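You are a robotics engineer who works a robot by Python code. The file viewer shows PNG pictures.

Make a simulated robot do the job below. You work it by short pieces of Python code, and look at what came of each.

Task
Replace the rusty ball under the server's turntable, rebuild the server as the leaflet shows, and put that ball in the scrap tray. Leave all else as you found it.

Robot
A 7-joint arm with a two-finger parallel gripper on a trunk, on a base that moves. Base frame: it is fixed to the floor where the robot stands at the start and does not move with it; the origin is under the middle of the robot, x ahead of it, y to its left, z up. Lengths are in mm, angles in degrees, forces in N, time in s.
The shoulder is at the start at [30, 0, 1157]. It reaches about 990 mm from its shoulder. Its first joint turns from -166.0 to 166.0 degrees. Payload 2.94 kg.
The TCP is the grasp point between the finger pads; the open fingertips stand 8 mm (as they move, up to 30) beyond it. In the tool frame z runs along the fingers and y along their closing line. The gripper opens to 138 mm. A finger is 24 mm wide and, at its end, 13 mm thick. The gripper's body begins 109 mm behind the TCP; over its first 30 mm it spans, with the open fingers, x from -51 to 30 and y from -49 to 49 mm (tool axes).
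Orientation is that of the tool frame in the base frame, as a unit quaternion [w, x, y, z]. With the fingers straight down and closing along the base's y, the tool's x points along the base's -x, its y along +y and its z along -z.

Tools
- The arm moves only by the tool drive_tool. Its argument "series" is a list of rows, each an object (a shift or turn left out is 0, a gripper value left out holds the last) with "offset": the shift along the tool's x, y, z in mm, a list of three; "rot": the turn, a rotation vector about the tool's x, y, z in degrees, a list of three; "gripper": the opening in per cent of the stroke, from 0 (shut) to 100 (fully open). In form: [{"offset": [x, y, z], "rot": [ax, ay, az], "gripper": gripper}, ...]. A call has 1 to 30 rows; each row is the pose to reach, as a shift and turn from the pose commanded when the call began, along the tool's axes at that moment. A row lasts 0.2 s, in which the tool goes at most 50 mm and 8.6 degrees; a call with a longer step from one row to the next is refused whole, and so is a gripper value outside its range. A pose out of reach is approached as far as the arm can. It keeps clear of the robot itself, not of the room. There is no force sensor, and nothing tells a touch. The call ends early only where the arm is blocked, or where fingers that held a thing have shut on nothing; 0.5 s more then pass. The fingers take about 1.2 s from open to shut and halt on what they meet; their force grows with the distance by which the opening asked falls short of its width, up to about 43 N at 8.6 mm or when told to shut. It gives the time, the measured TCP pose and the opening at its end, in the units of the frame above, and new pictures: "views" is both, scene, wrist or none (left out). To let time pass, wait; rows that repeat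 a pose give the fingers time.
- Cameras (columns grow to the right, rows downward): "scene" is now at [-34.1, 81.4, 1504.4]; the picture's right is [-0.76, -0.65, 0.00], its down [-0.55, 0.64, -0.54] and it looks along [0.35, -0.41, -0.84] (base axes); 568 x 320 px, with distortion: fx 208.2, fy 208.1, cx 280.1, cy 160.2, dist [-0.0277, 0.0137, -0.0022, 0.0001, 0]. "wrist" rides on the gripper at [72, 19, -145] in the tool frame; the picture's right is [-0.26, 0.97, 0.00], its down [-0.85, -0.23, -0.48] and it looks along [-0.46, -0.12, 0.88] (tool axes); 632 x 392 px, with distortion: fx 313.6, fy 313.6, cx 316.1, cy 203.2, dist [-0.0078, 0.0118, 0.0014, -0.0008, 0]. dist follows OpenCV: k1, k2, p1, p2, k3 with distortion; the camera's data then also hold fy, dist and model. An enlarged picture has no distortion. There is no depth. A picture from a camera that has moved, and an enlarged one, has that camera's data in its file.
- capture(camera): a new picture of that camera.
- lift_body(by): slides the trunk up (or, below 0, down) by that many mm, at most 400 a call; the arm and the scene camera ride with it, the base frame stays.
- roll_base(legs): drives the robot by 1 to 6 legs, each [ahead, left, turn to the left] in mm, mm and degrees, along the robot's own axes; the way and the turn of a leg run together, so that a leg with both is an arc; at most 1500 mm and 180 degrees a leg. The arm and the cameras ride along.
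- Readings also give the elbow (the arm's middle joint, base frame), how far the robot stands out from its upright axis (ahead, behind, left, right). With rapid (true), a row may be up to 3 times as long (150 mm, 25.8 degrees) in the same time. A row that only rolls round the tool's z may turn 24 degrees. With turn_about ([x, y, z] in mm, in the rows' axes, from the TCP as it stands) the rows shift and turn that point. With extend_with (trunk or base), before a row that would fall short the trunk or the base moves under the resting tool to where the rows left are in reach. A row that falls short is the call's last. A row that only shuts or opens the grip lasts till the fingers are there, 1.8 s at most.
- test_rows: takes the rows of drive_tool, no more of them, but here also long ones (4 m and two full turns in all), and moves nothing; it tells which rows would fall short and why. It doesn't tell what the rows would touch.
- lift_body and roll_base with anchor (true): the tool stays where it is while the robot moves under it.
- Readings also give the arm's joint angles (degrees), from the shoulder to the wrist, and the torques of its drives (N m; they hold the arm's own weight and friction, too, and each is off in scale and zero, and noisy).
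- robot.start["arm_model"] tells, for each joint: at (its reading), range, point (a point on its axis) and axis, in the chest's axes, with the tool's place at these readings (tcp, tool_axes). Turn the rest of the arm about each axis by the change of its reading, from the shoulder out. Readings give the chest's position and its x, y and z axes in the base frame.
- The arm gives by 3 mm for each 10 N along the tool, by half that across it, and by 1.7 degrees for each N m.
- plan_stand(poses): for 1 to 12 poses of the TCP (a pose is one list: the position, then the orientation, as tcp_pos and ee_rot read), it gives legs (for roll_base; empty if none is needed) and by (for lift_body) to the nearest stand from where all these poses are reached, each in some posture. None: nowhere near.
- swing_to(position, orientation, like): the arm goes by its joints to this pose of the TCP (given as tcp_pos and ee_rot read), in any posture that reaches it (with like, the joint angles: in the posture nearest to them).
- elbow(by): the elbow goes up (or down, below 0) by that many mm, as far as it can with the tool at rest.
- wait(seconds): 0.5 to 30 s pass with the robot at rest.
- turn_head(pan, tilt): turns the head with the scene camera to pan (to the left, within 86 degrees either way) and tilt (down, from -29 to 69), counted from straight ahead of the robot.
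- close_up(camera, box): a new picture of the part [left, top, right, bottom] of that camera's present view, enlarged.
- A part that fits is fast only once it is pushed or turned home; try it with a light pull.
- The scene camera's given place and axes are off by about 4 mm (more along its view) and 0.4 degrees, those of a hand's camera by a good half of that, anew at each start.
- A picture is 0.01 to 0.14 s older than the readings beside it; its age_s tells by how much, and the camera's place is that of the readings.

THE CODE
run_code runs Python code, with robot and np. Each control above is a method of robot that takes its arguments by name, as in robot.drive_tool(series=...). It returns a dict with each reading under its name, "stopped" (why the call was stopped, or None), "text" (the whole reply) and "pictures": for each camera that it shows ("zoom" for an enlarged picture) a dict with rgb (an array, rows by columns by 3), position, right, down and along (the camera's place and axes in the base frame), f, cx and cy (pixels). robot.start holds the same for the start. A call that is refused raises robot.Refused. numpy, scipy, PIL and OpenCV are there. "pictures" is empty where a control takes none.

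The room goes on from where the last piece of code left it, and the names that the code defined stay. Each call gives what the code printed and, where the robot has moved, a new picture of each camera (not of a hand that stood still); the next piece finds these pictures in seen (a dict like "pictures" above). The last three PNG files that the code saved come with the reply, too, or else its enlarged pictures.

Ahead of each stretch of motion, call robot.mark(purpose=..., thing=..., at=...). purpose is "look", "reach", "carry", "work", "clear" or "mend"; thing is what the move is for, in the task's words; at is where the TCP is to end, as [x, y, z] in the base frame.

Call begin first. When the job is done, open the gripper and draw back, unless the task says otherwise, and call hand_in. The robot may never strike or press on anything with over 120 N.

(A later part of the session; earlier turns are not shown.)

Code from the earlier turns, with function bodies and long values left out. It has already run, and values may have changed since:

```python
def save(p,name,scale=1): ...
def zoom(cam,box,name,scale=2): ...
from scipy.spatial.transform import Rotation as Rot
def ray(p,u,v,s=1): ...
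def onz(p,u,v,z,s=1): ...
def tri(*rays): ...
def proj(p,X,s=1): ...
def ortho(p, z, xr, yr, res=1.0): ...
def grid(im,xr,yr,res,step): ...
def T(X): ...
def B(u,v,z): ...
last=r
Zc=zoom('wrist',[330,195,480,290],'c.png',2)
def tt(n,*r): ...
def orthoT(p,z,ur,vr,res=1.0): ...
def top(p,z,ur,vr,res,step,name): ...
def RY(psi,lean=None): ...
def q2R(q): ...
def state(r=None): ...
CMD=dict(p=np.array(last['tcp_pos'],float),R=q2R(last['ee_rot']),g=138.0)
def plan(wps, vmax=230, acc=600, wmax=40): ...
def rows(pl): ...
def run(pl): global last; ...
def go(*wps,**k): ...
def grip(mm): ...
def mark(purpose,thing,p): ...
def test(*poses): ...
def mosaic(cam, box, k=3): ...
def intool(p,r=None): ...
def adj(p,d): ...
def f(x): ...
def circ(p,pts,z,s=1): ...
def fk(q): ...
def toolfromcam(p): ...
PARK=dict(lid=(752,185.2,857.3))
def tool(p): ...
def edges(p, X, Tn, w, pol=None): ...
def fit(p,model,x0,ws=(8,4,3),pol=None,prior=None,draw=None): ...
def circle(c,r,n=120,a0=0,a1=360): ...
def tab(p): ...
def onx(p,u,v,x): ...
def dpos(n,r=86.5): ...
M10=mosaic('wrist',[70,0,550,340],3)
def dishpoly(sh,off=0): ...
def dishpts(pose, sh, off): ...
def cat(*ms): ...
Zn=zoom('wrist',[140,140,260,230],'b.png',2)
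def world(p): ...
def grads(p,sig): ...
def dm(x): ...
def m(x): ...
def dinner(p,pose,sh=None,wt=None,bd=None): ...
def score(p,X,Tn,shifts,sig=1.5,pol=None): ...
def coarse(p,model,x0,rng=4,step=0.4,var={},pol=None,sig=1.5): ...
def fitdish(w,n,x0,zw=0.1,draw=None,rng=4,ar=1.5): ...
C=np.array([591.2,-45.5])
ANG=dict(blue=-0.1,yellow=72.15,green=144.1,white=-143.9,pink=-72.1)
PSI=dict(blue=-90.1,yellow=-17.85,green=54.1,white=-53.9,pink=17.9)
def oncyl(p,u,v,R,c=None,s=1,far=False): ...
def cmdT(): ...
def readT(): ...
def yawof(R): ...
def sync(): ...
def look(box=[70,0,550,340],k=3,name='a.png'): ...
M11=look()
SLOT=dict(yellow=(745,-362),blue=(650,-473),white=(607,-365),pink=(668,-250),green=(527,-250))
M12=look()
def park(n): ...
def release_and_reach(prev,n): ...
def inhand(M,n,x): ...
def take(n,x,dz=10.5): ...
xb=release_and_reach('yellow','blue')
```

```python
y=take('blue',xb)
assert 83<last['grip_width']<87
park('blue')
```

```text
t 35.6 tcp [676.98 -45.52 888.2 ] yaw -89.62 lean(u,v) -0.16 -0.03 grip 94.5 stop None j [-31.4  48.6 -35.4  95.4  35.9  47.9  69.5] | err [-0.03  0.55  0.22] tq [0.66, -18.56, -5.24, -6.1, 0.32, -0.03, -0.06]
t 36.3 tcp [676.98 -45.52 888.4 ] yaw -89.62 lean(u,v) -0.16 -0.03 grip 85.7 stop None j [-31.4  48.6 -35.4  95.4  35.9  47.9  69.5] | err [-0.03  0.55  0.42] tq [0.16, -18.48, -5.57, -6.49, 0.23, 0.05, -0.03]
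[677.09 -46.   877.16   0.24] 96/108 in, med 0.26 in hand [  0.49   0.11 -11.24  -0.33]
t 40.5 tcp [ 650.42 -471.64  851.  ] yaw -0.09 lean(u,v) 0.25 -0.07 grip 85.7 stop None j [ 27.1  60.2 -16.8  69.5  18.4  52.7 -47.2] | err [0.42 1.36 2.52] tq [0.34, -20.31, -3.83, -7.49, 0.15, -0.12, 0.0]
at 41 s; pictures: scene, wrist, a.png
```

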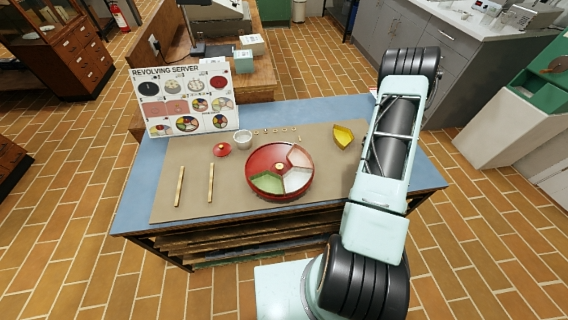

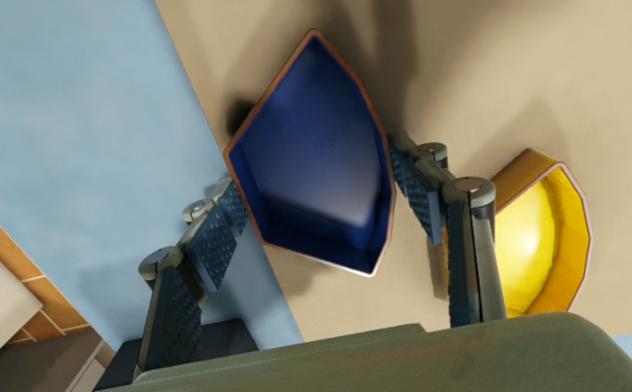

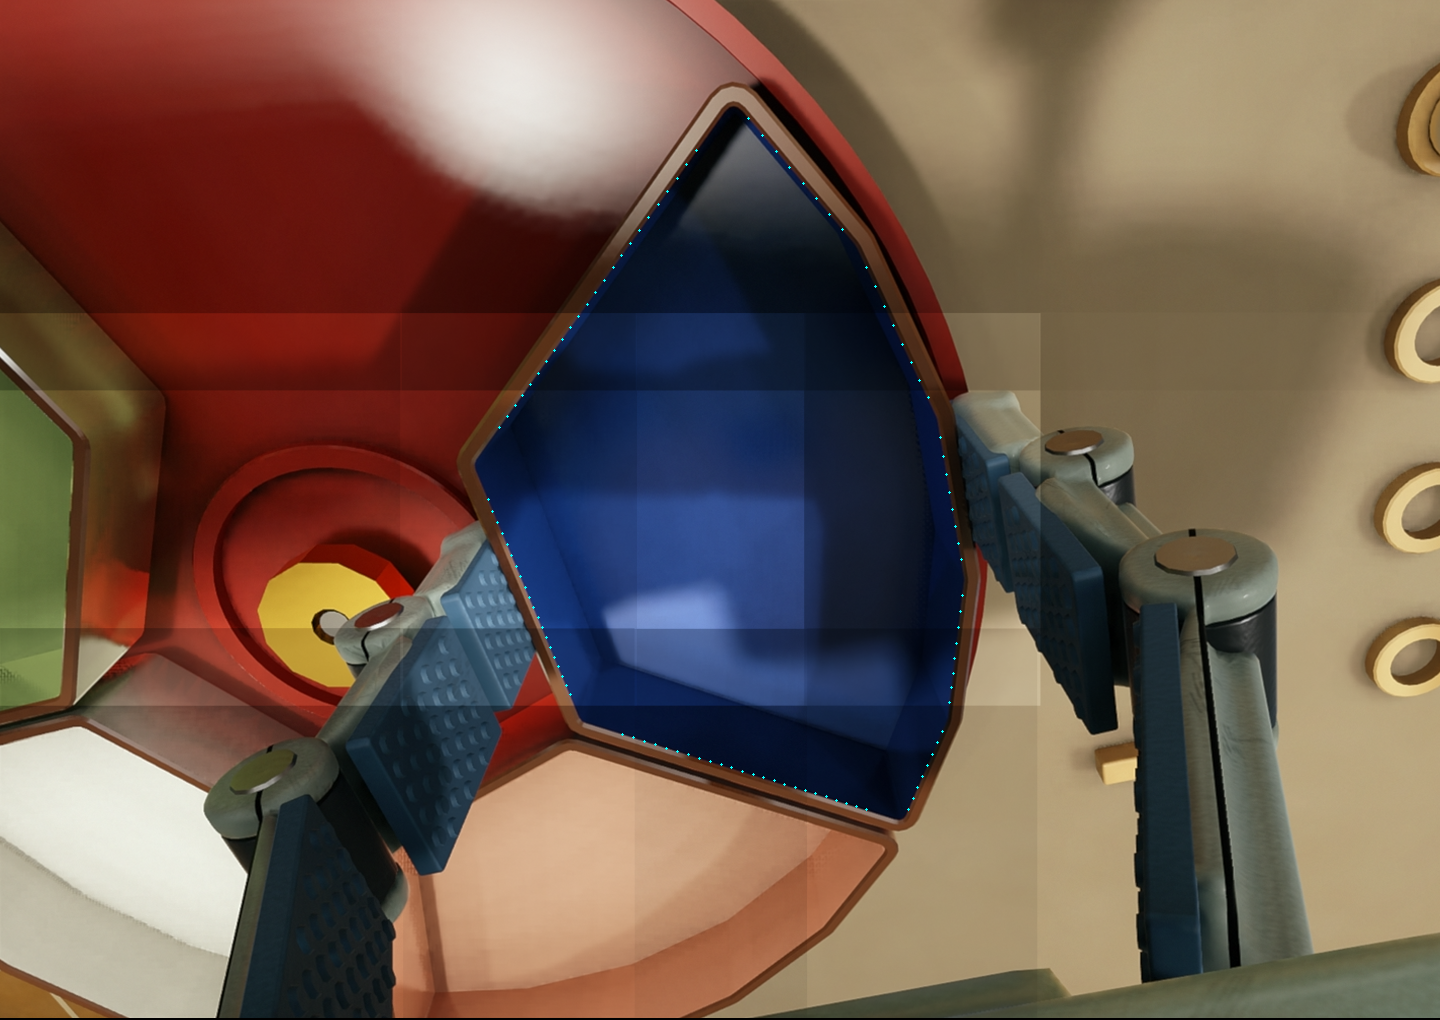

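```python
x=release_and_reach('blue','white')
assert np.linalg.norm(x[:2]-readT()[:2])<3 and abs(x[2]-878)<3
y=take('white',x)
assert 83<last['grip_width']<87
park('white')
```

```text
t 41.1 tcp [ 648.87 -472.34  848.4 ] yaw -0.09 lean(u,v) 0.11 0.02 grip 93.5 stop None j [ 27.1  60.4 -16.7  69.5  18.5  52.6 -47.2] | err [-1.13  0.66 -0.08] tq [0.73, -22.8, -3.32, -7.55, 0.3, 0.05, -0.11]
t 44.2 tcp [521.44 -92.37 909.4 ] yaw -53.89 lean(u,v) -0.19 0.17 grip 93.5 stop None j [-27.8  26.5 -29.9 128.5  25.8  30.9  31.5] | err [-0.92  3.33 -2.6 ] tq [0.42, -13.18, -3.36, -5.6, 0.29, -0.04, -0.1]
[ 521.95  -94.49  877.04 -144.04] 108/108 in, med 0.13
t 45.1 tcp [521.06 -96.69 888.8 ] yaw -53.89 lean(u,v) -0.08 0.14 grip 93.5 stop None j [-24.7  29.3 -27.  128.6  28.6  28.1  28.4] | err [-1.82  1.13 -1.34] tq [0.46, -13.75, -3.11, -4.87, 0.28, -0.03, -0.13]
t 45.9 tcp [521.15 -96.66 889.1 ] yaw -53.89 lean(u,v) -0.08 0.14 grip 85.6 stop None j [-24.7  29.2 -27.  128.6  28.6  28.1  28.4] | err [-1.72  1.16 -1.04] tq [0.14, -13.33, -3.24, -4.88, 0.18, 0.12, -0.07]
[ 521.34  -96.71  876.89 -143.75] 103/108 in, med 0.14 in hand [  0.15   0.13 -12.21  -0.02]
t 49.1 tcp [ 607.24 -365.57  852.3 ] yaw -0.20 lean(u,v) 0.00 0.00 grip 85.6 stop None j [ 18.   47.9 -16.3  95.6  19.3  39.3 -44.4] | err [ 0.24 -0.57  1.66] tq [0.6, -17.9, -3.62, -6.03, 0.14, -0.18, -0.09]
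at 49 s; pictures: scene, wrist, a.png
```

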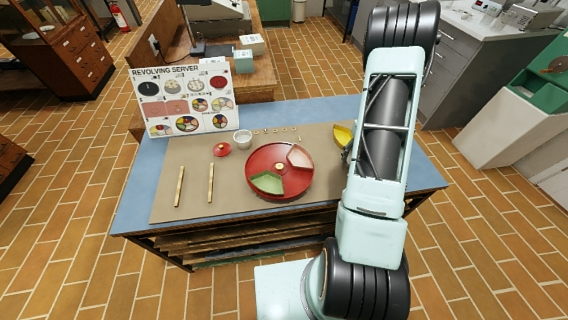

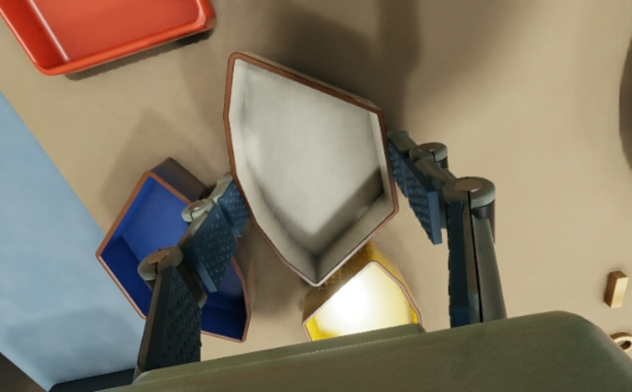

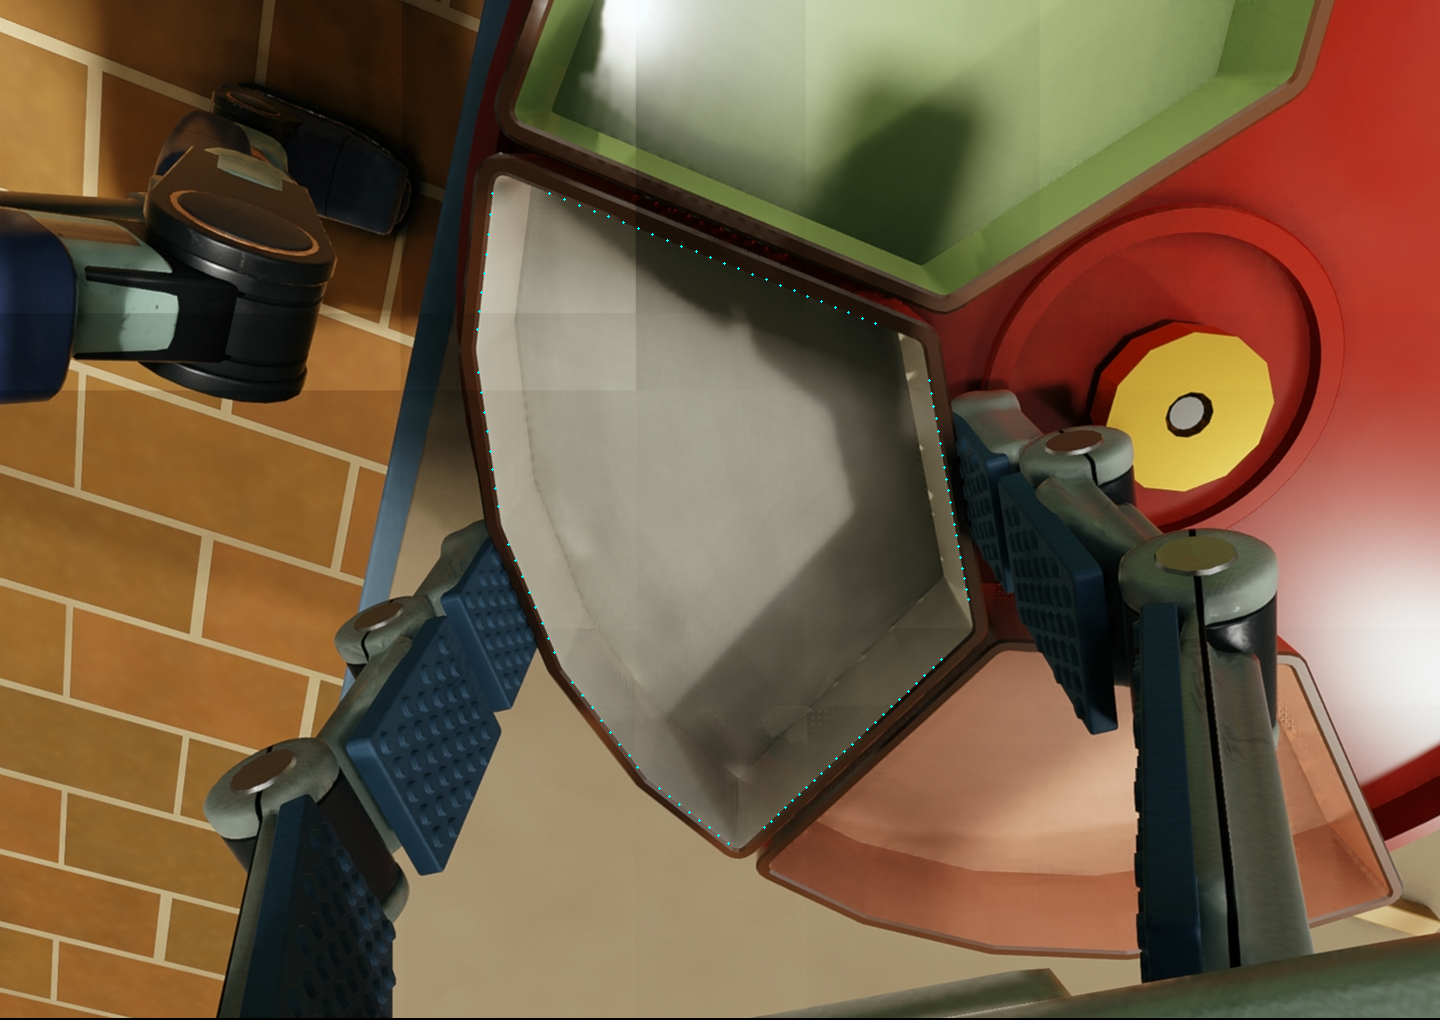

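```python
def take(n,x,dz=11,k=0.4):
    p=x[:3]+[0,0,dz]-k*(readT()-cmdT())
    psi=yawof(CMD['R'])+((x[3]-yawof(q2R(last['ee_rot'])))%180-90)
    go(dict(p=tuple(p),R=RY(psi),v=60)); grip(76)
    M=look(name=None);y,s=fitdish(world(M),n,x,draw='a.png');print(y,s,'in hand',inhand(M,n,y));return y
x=release_and_reach('white','pink')
assert np.linalg.norm(x[:2]-readT()[:2])<4 and abs(x[2]-878)<3
y=take('pink',x)
assert 83<last['grip_width']<87
park('pink')
```

```text
t 49.7 tcp [ 606.32 -364.85  849.5 ] yaw -0.09 lean(u,v) -0.11 -0.02 grip 93.7 stop None j [ 17.9  48.  -16.4  95.8  19.2  38.9 -44.4] | err [-0.68  0.15 -1.14] tq [0.27, -19.66, -3.02, -6.18, 0.34, -0.02, -0.12]
t 52.1 tcp [ 617.61 -124.97  911.5 ] yaw 18.14 lean(u,v) -0.04 0.11 grip 93.7 stop None j [ -8.1  34.  -13.6 109.3  12.5  38.3 -31.4] | err [ 0.22  1.61 -0.5 ] tq [0.71, -16.34, -2.31, -6.15, 0.33, 0.03, -0.1]
[ 617.54 -128.55  877.64  -71.89] 107/108 in, med 0.12
t 53.2 tcp [ 618.32 -127.38  889.4 ] yaw 17.79 lean(u,v) -0.04 0.11 grip 93.7 stop None j [ -7.   36.7 -12.6 109.1  13.3  35.7 -32.3] | err [0.86 1.82 0.56] tq [0.42, -17.59, -2.54, -5.95, 0.27, -0.02, -0.06]
t 53.9 tcp [ 618.32 -127.38  889.6 ] yaw 17.79 lean(u,v) -0.04 0.11 grip 85.2 stop None j [ -7.   36.7 -12.6 109.1  13.3  35.6 -32.3] | err [0.86 1.82 0.76] tq [-0.01, -17.16, -2.55, -6.04, 0.26, 0.1, -0.03]
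[ 616.9  -127.65  878.49  -72.02] 106/108 in, med 0.17 in hand [ -1.43   0.18 -11.11   0.06]
t 56.4 tcp [ 666.76 -249.1   850.8 ] yaw 0.02 lean(u,v) 0.07 0.25 grip 85.2 stop None j [  4.3  49.1 -16.3  93.   19.3  40.7 -30.4] | err [-1.24  0.9   1.46] tq [0.64, -20.05, -3.07, -6.93, 0.27, 0.14, -0.1]
at 56 s; pictures: scene, wrist, a.png
```

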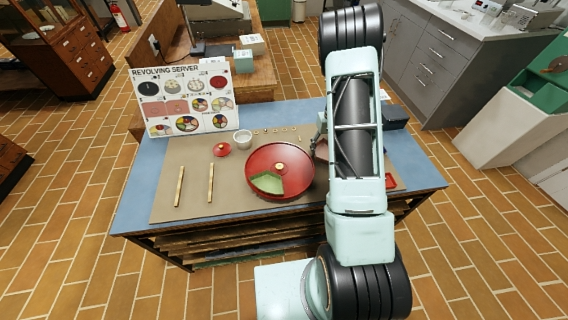

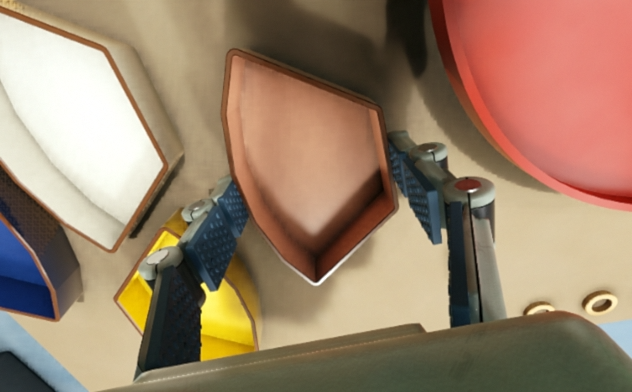

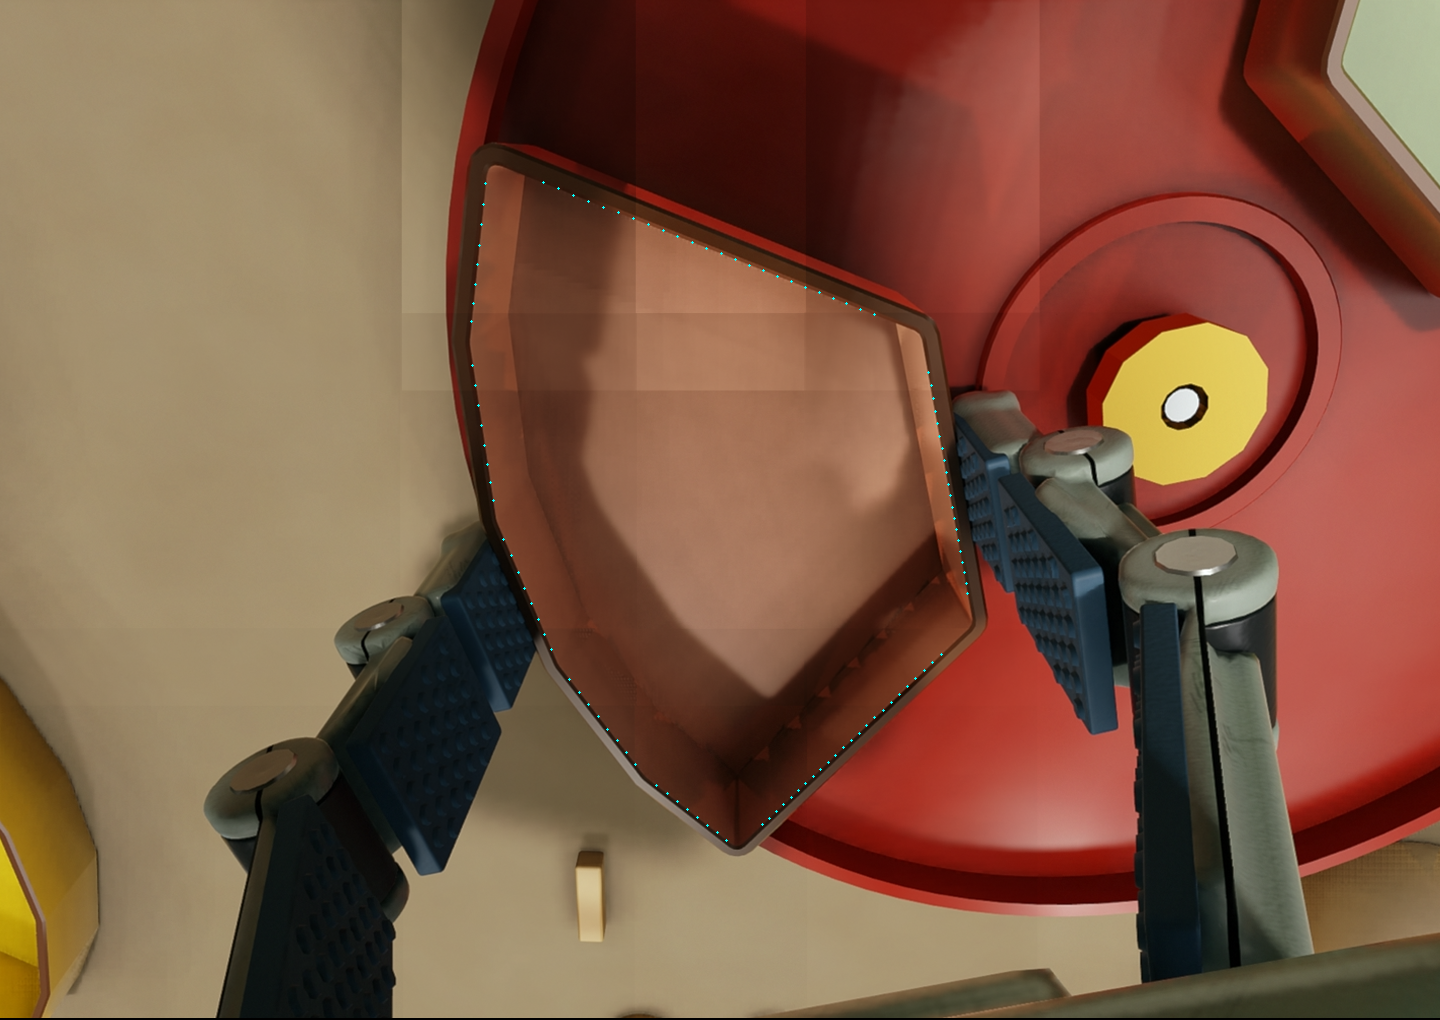

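```python
go(dict(p=tuple(cmdT()-[0,0,1])))
x=release_and_reach('pink','green')
assert np.linalg.norm(x[:2]-readT()[:2])<4 and abs(x[2]-878)<3
y=take('green',x)
assert 83<last['grip_width']<87
park('green')
Sg=zoom('scene',[232,145,327,198],'c.png',2.5)
```

```text
t 56.7 tcp [ 666.72 -249.01  850.7 ] yaw 0.02 lean(u,v) 0.07 0.25 grip 85.2 stop None j [  4.2  49.2 -16.3  93.   19.3  40.7 -30.3] | err [-1.28  0.99  2.36] tq [0.89, -18.42, -2.93, -6.66, 0.36, -0.04, -0.16]
t 57.3 tcp [ 667.44 -248.94  848.3 ] yaw 0.02 lean(u,v) 0.07 0.25 grip 94.3 stop None j [  4.3  49.4 -16.2  93.   19.3  40.5 -30.3] | err [-0.56  1.06 -0.04] tq [0.43, -20.09, -3.45, -6.63, 0.29, 0.06, -0.09]
t 60.0 tcp [521.47   5.76 916.2 ] yaw 54.24 lean(u,v) 0.02 0.16 grip 94.3 stop None j [-20.4  24.2  -4.8 125.5   4.   30.4 -41.9] | err [-0.71  1.3   4.2 ] tq [0.1, -13.59, -2.04, -5.81, 0.14, 0.19, -0.07]
[520.5    3.55 879.01 144.24] 100/108 in, med 0.05
t 60.9 tcp [521.75   3.08 887.8 ] yaw 54.10 lean(u,v) 0.00 0.00 grip 94.3 stop None j [-19.4  27.9  -4.1 125.8   4.5  26.4 -42.7] | err [ 0.96  0.05 -0.53] tq [-0.23, -14.75, -1.63, -5.1, 0.2, 0.02, -0.04]
t 61.7 tcp [521.84   3.12 888.1 ] yaw 54.10 lean(u,v) 0.00 0.00 grip 85.6 stop None j [-19.4  27.9  -4.1 125.8   4.5  26.5 -42.7] | err [ 1.06  0.09 -0.23] tq [0.37, -14.26, -1.9, -5.23, 0.25, 0.07, -0.07]
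[521.58   2.93 876.77 144.11] 108/108 in, med 0.13 in hand [ -0.31   0.11 -11.33  -0.04]
t 65.1 tcp [ 526.12 -248.56  851.  ] yaw 0.13 lean(u,v) 0.09 0.13 grip 85.6 stop None j [  8.6  36.  -14.9 122.   21.6  24.5 -41. ] | err [-0.88  1.44  2.17] tq [-0.04, -13.95, -2.65, -4.66, 0.19, 0.11, -0.01]
at 65 s; pictures: scene, wrist, a.png, c.png
```

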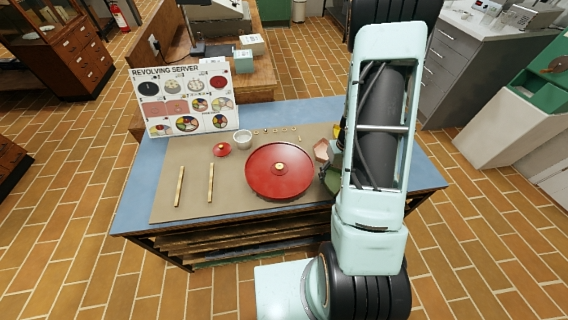

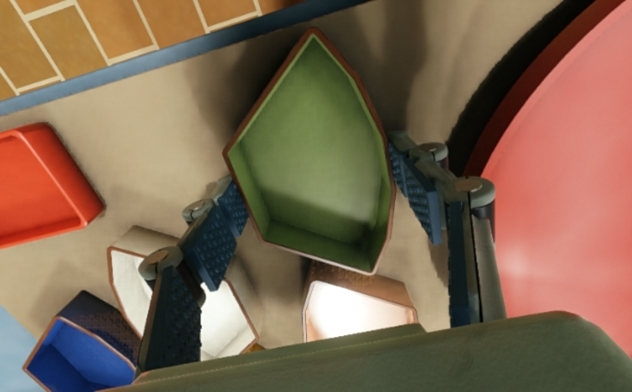

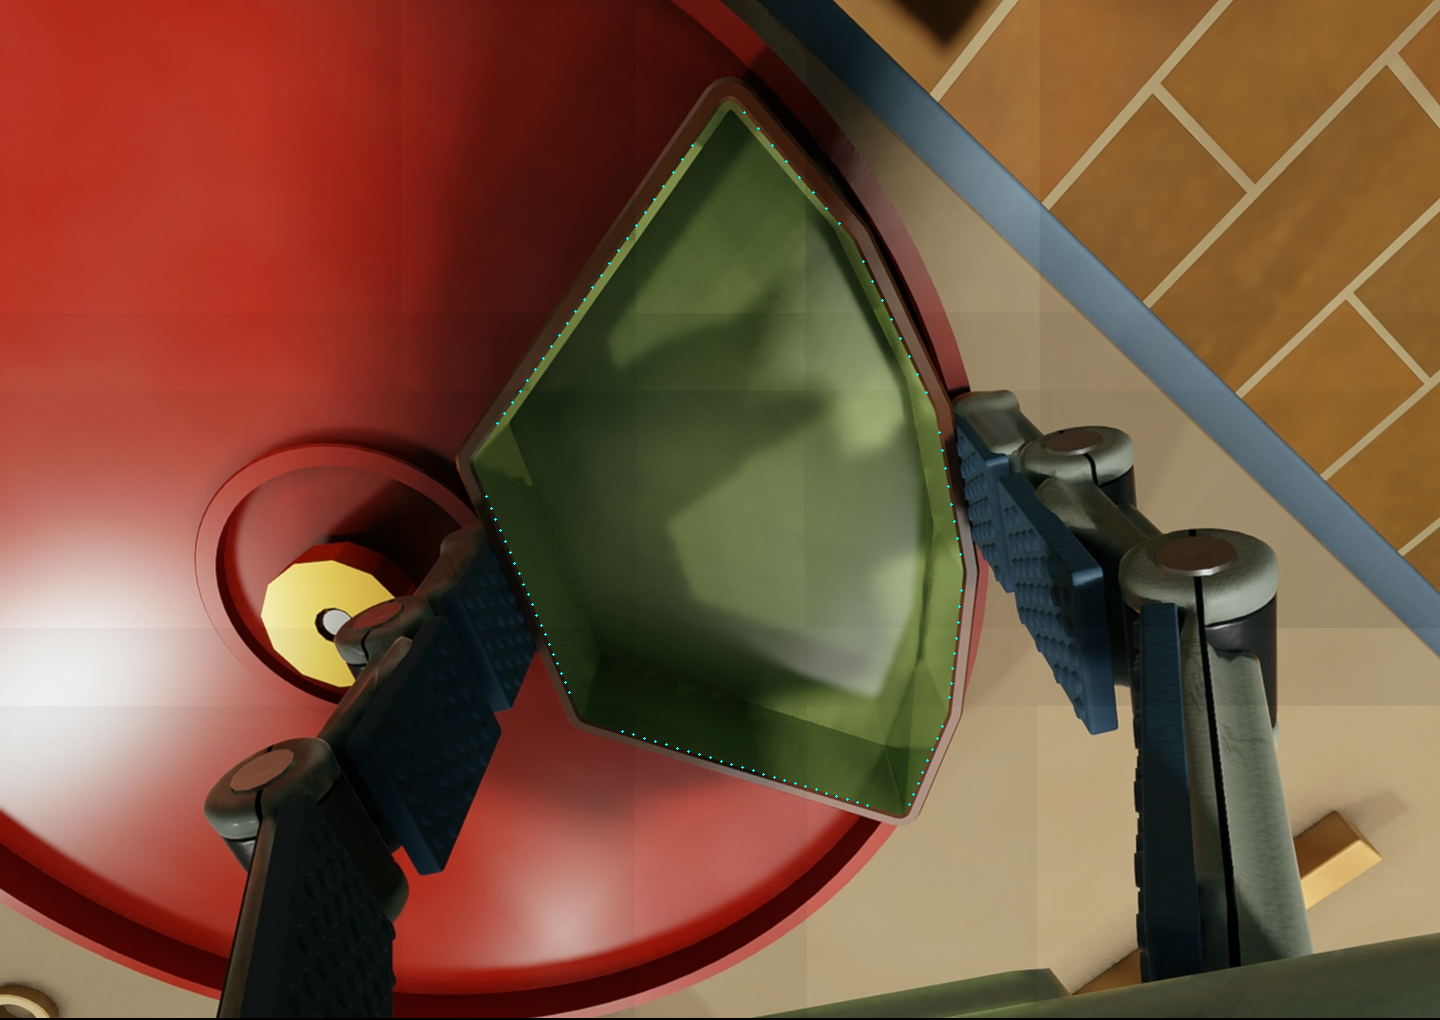

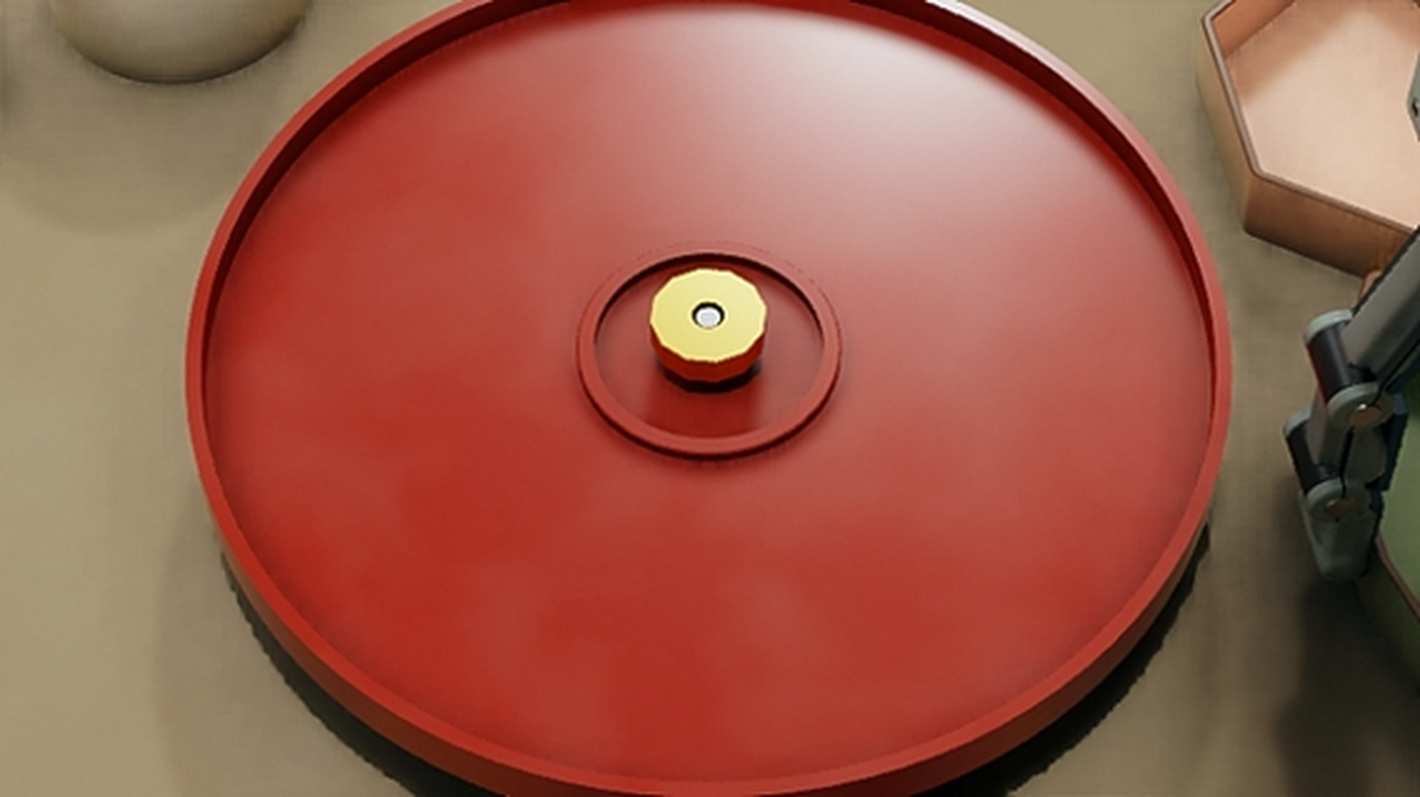

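```python
def ngon(c,ap,th,n=12,m=8):
    X=[];Tn=[]
    for k in range(n):
        a=np.radians(th+360*k/n);e=np.array([np.cos(a),np.sin(a),0]);t=np.array([-e[1],e[0],0])
        for s in np.linspace(-.75,.75,m): X.append(np.array(c)+ap*e+t*s*ap*np.tan(np.pi/n));Tn.append(t)
    return np.array(X),np.array(Tn)
zz=dict(Zn);zz['tcp']=M10['tcp'];w=world(zz)
for uv in[(409,358),(461,285),(551,261),(652,280),(409,442),(459,525)]:
    d=onz(w,*uv,866,2)-onz(w,593,433,866,2);print(np.linalg.norm(d),np.degrees(np.arctan2(d[1],d[0]))%30)
```

```text
14.995137627610939 0.986996007123679
15.199161705231878 29.131307438656734
14.940232981629348 29.47249254114476
15.071715005868642 29.391322025132624
15.053999340528033 0.3028654014618013
15.09000229605047 1.047436907139783
at 65 s; pictures: none, as the robot has not moved
```

```python
p=cmdT();PARK['green']=tuple(p)
mark('clear','green dish',(p[0],p[1],900)); grip(93)
mark('reach','brass collar',(*C,887))
go(dict(p=(p[0],p[1],885),r=0),dict(p=(p[0],p[1],925),r=20),dict(p=(*C,925),R=RY(-15),g=44,r=15),dict(p=(*C,900),g=40,v=80))
def zl(box=[263,115,368,180],name='a.png',s=2):
    z=zoom('wrist',box,name,s);z['tcp']=np.array(last['tcp_pos']);z['q']=last['ee_rot'];return z
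M13=look([230,90,400,220],6,None)
w=world(M13);md=lambda x:ngon(x[:3],14.5,x[3])
x=coarse(w,md,[*C,866,15],var={2:[-2,0,2]});print(fit(w,md,x,ws=(5,3),draw='a.png'))
```

```text
t 65.7 tcp [ 526.85 -249.35  850.1 ] yaw 0.13 lean(u,v) 0.09 0.13 grip 93.7 stop None j [  8.7  36.2 -14.7 121.9  21.7  24.4 -41.1] | err [-0.15  0.65  1.27] tq [-0.13, -15.94, -3.13, -4.55, 0.18, 0.0, -0.04]
t 68.2 tcp [590.94 -46.84 901.8 ] yaw -14.89 lean(u,v) -0.11 -0.12 grip 41.0 stop None j [-25.1  33.9 -21.5 114.   20.3  35.9   4.8] | err [-0.26 -1.34  1.8 ] tq [0.71, -15.19, -2.96, -6.23, 0.31, 0.0, -0.12]
(array([589.99, -46.6 , 867.03,  14.99]), '96/96 in, med 0.13')
at 68 s; pictures: scene, wrist, a.png
```

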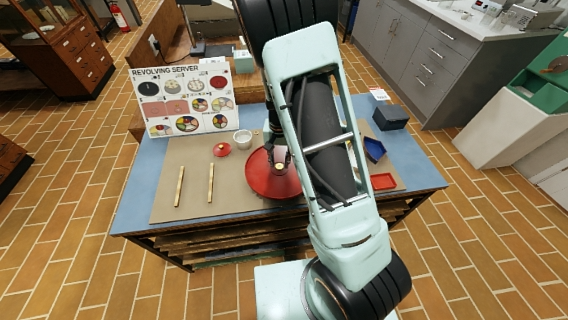

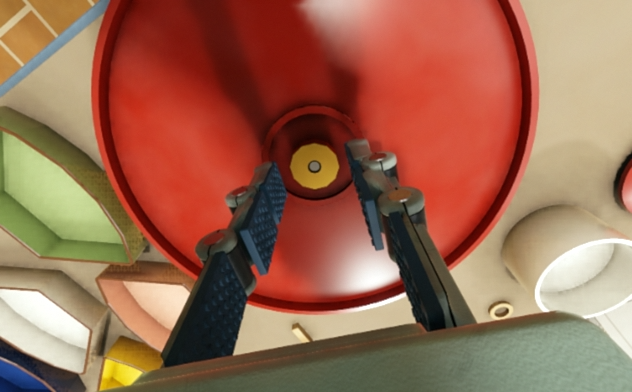

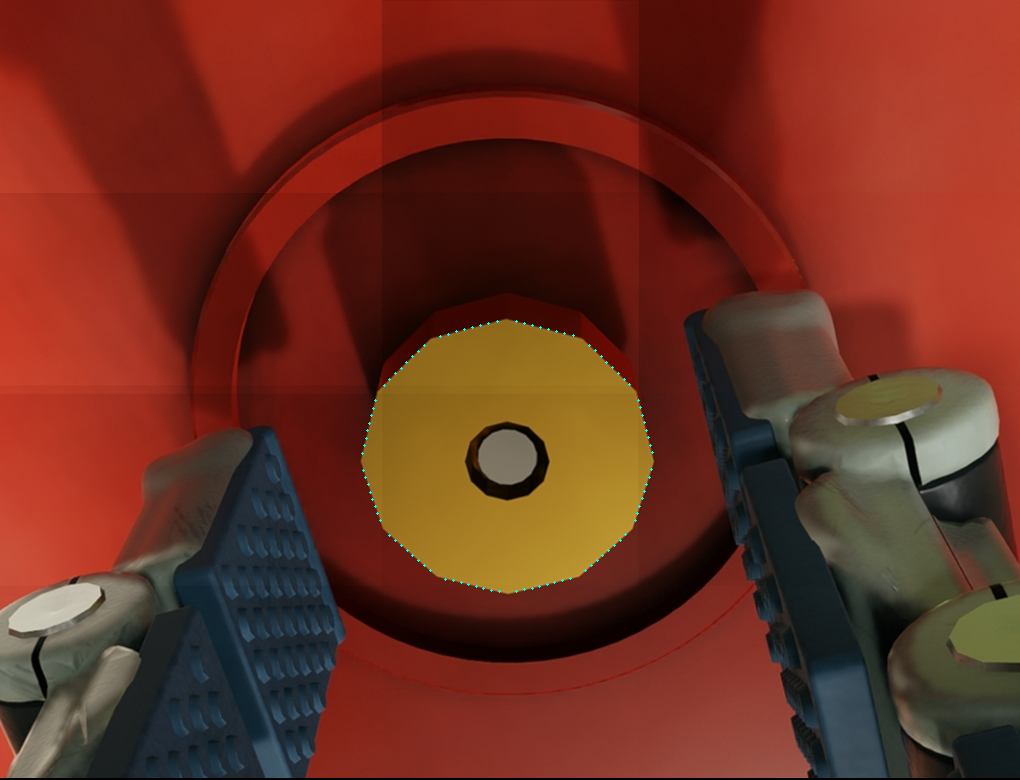

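```python
go(dict(p=tuple(cmdT()+[-0.8,0.1,-14.0]),g=36,v=40)); grip(20)
M14=look([230,90,400,220],6,None);w=world(M14)
x=coarse(w,md,[*C,866,15],var={2:[-2,0,2]});print(fit(w,md,x,ws=(5,3),draw='a.png'))
ringm=lambda x:circle(x[:3],29.2,120)
x=coarse(w,ringm,[*C,855],rng=2);print(fit(w,ringm,x,ws=(5,3)))
mark('work','brass collar',cmdT()+[0,0,3])
go(dict(p=tuple(cmdT()+[0,0,3]),v=15))
M15=look([230,90,400,220],6,None);w=world(M15)
x=coarse(w,md,[*C,868,15],var={2:[-2,0,2]});print(fit(w,md,x,ws=(5,3),draw='b.png'))
x=coarse(w,ringm,[*C,855],rng=2);print(fit(w,ringm,x,ws=(5,3)))
```

```text
t 69.4 tcp [590.92 -45.13 886.5 ] yaw -14.89 lean(u,v) -0.23 -0.01 grip 34.8 stop None j [-24.2  35.7 -20.4 114.1  21.2  34.    4.1] | err [0.52 0.27 0.5 ] tq [0.12, -16.8, -3.72, -6.11, 0.12, 0.16, -0.01]
t 70.5 tcp [590.97 -45.54 886.8 ] yaw -15.00 lean(u,v) -0.22 -0.13 grip 28.9 stop None j [-24.2  35.7 -20.4 114.2  21.2  34.    4.2] | err [ 0.57 -0.14  0.8 ] tq [0.25, -16.28, -2.96, -5.87, 0.25, 0.13, -0.08]
(array([590.47, -45.32, 866.75,  15.12]), '82/96 in, med 0.10')
(array([589.47, -44.77, 856.62]), '50/120 in, med 0.40')
t 71.0 tcp [590.97 -45.54 886.8 ] yaw -15.11 lean(u,v) -0.22 -0.13 grip 28.9 stop None j [-24.3  35.6 -20.5 114.2  21.1  34.    4.3] | err [ 0.57 -0.14 -2.2 ] tq [-1.07, -19.75, -3.03, -7.87, 0.41, 0.51, -0.07]
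(array([590.44, -45.33, 866.76,  15.04]), '81/96 in, med 0.08')
(array([589.51, -44.82, 856.28]), '46/120 in, med 0.47')
at 71 s; pictures: scene, wrist, a.png, b.png
```

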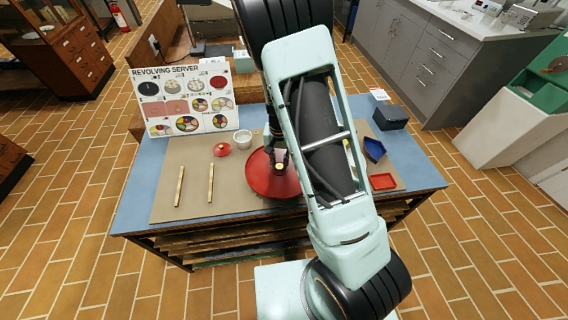

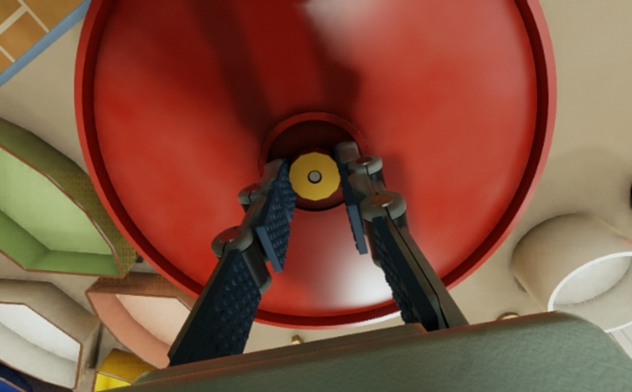

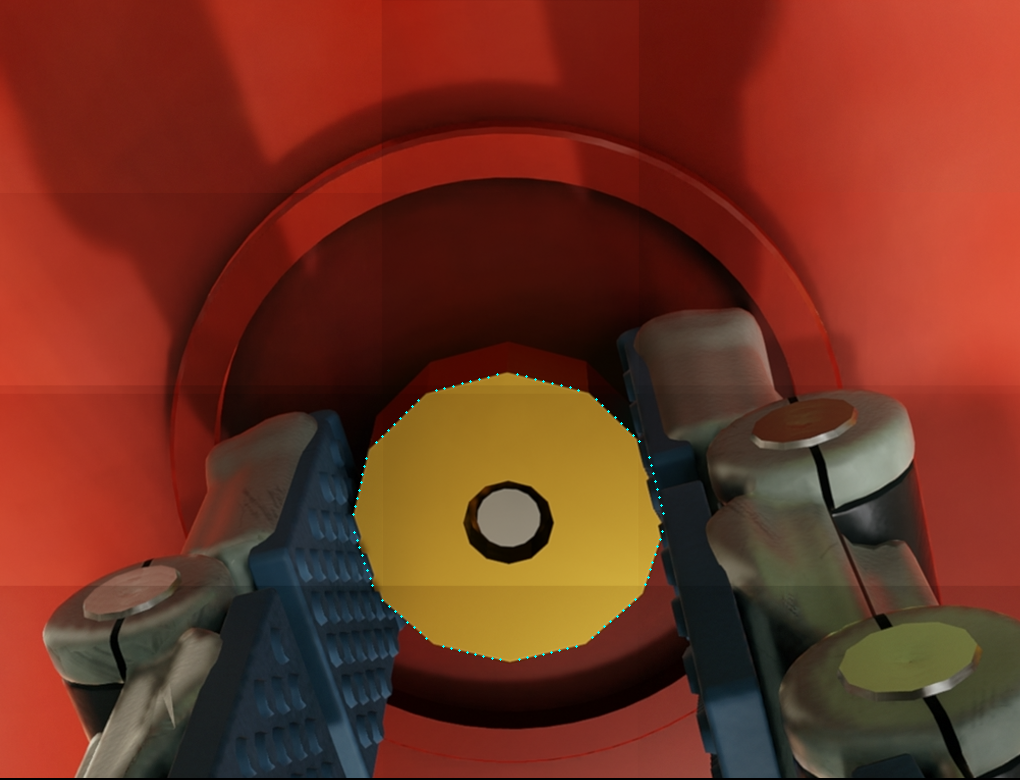

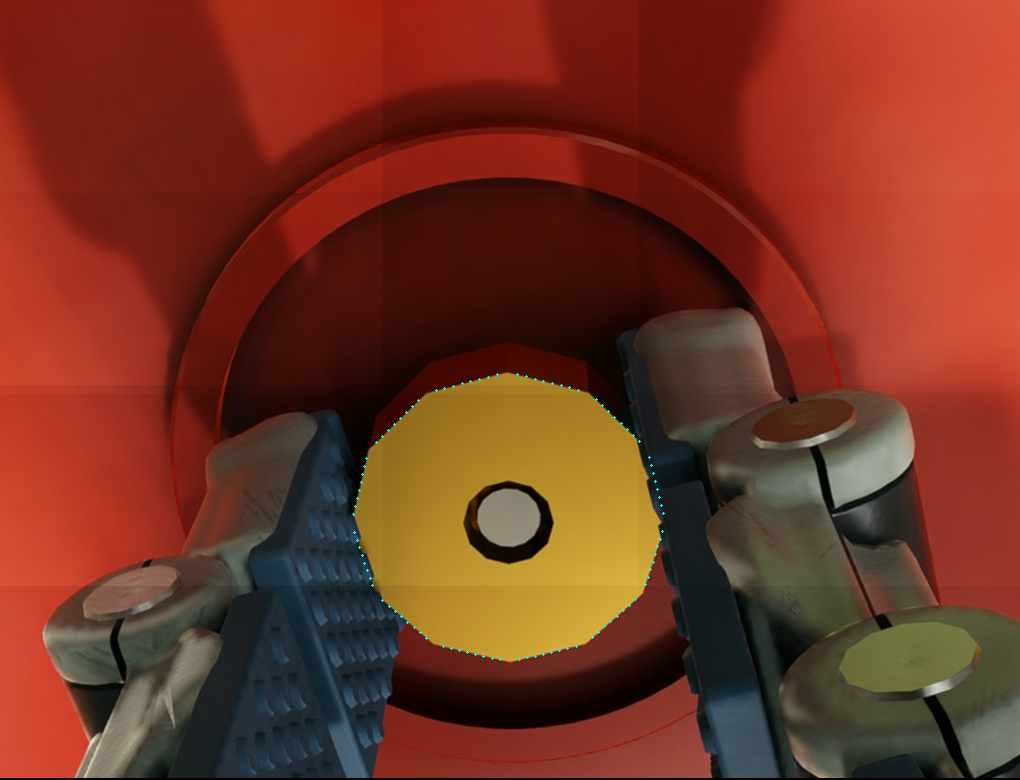

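```python
mark('work','brass collar',cmdT()+[0,0,3])
go(dict(p=tuple(cmdT()+[0,0,3]),v=10))
M16=look([230,90,400,220],6,'a.png')
Sg2=zoom('scene',[232,155,327,208],'c.png',2)
```

```text
t 71.6 tcp [590.97 -45.54 886.8 ] yaw -15.22 lean(u,v) -0.33 -0.25 grip 28.9 stop None j [-24.5  35.6 -20.6 114.2  21.1  34.2   4.6] | err [ 0.57 -0.14 -5.2 ] tq [-1.32, -23.51, -3.42, -9.08, 0.4, 0.58, -0.16]
at 72 s; pictures: scene, wrist, a.png, c.png
```

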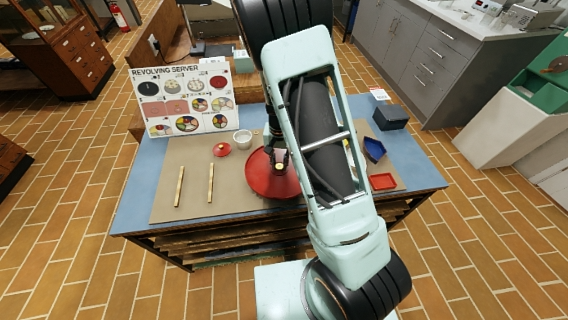

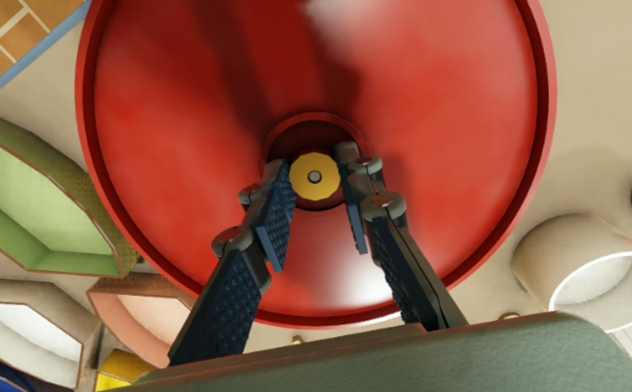

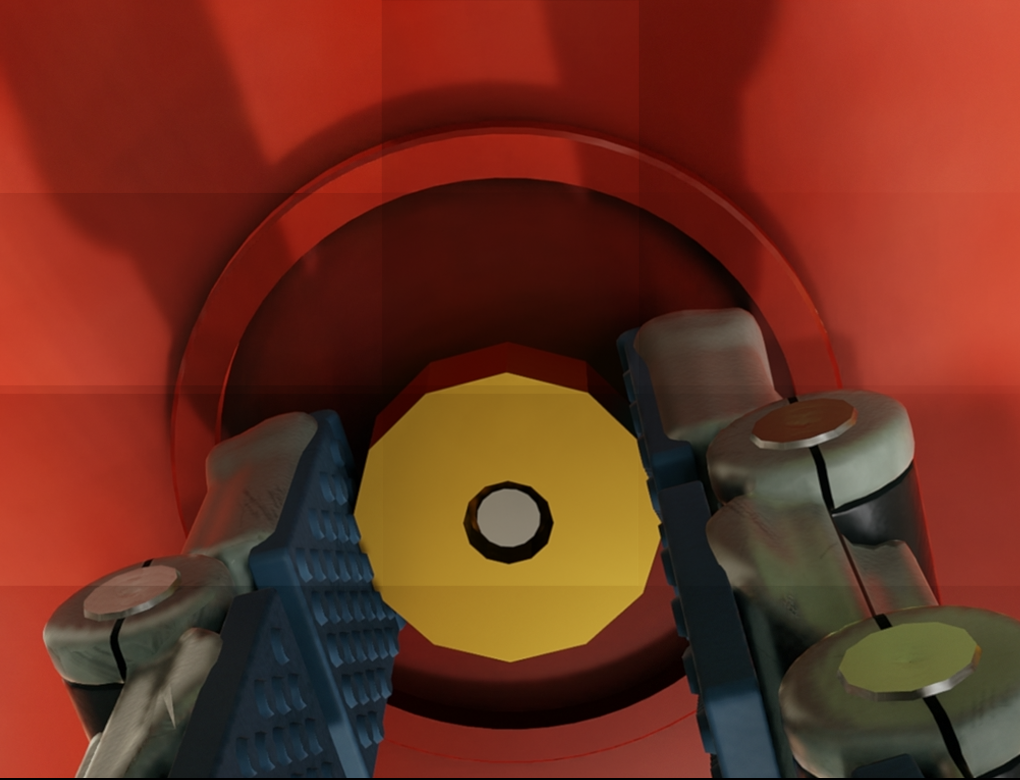

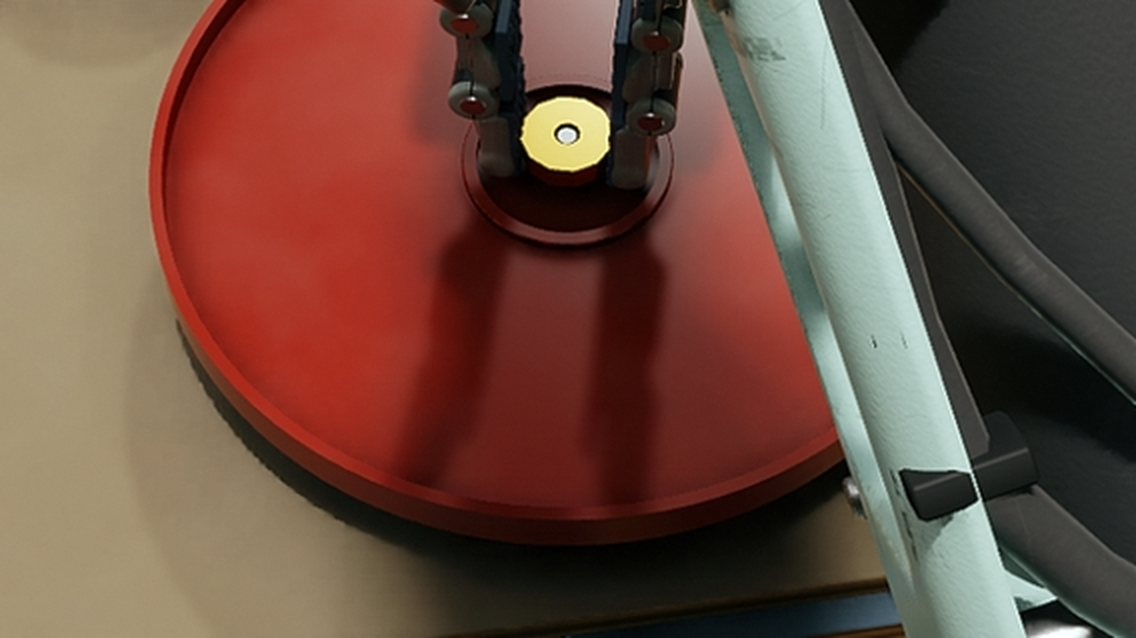

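```python
mark('work','brass collar',cmdT()-[0,0,4])
go(dict(p=tuple(cmdT()-[0,0,4]),R=RY(-11)),wmax=8)
M17=look([230,90,400,220],6,'a.png')
```

```text
t 72.8 tcp [590.94 -45.45 886.9 ] yaw -11.77 lean(u,v) -0.11 -0.01 grip 28.9 stop None j [-23.4  35.4 -19.5 114.2  20.4  33.8   1.5] | err [ 0.54 -0.05 -1.1 ] tq [-0.36, -19.65, -3.01, -7.81, 0.25, -0.26, -0.36]
at 73 s; pictures: scene, wrist, a.png
```

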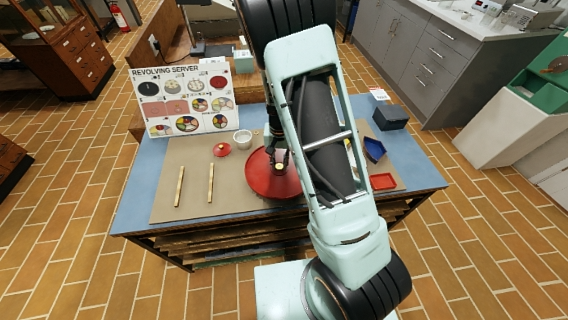

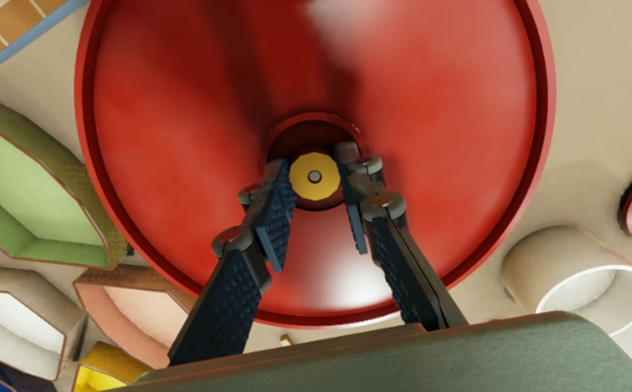

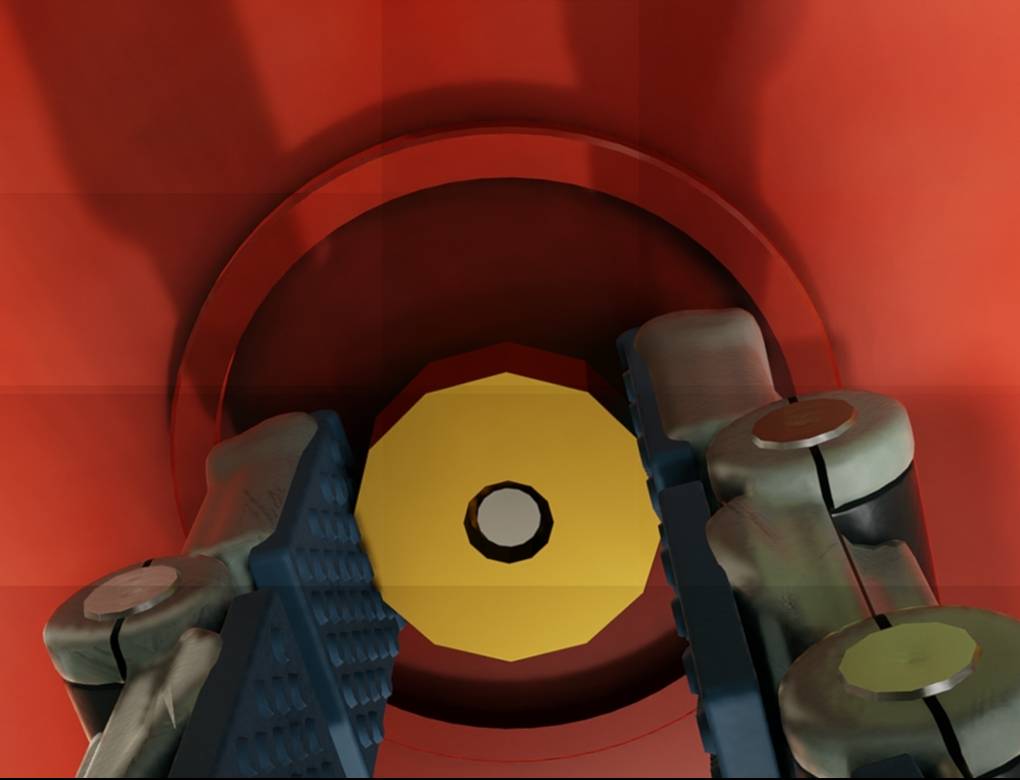

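```python
go(dict(p=tuple(cmdT()-[0,0,1]),R=RY(10)),wmax=25)
M18=look([230,90,400,220],6,'a.png')
def collar_post(M,zc=20):
    c=tool(M)
    x=coarse(c,md,[0,0,zc,0],rng=2,var={2:[-2,0,2]});x,s=fit(c,md,x,ws=(5,3))
    # post top: bright disc near the hole
    uv=proj(c,x[:3])[0].round().astype(int);r=50
    sub=M['rgb'][uv[1]-r:uv[1]+r,uv[0]-r:uv[0]+r].astype(float)
    m=(sub[...,2]>0.6*sub[...,0])&(sub[...,2]>60)
    vv,uu=np.nonzero(m);o,d=ray(c,uu.mean()+uv[0]-r,vv.mean()+uv[1]-r)
    t=((x[:2]-o[:2])@d[:2])/(d[:2]@d[:2]);P=o+d*t
    return x,s,'post below collar top %.2f'%(P[2]-x[2]),m.sum()
for M in(M14,M16,M17,M18): print(collar_post(M))
```

```text
t 74.4 tcp [590.88 -45.58 887.  ] yaw 9.52 lean(u,v) -0.08 -0.14 grip 28.9 stop None j [-19.1  34.7 -14.1 114.1  14.6  33.  -14.9] | err [ 0.48 -0.18  0.  ] tq [-0.4, -17.53, -1.34, -6.95, 0.5, -0.26, -0.14]
(array([ 0.52,  0.15, 19.88, -0.01]), '82/96 in, med 0.14', 'post below collar top 1.21', np.int64(2870))
(array([ 0.53,  0.14, 19.83, -0.2 ]), '81/96 in, med 0.19', 'post below collar top 1.22', np.int64(2862))
(array([ 0.5 ,  0.16, 19.97, -0.35]), '79/96 in, med 0.14', 'post below collar top 1.23', np.int64(2870))
(array([ 0.5 ,  0.16, 20.04, -0.53]), '81/96 in, med 0.15', 'post below collar top 1.31', np.int64(2886))
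at 74 s; pictures: scene, wrist, a.png
```

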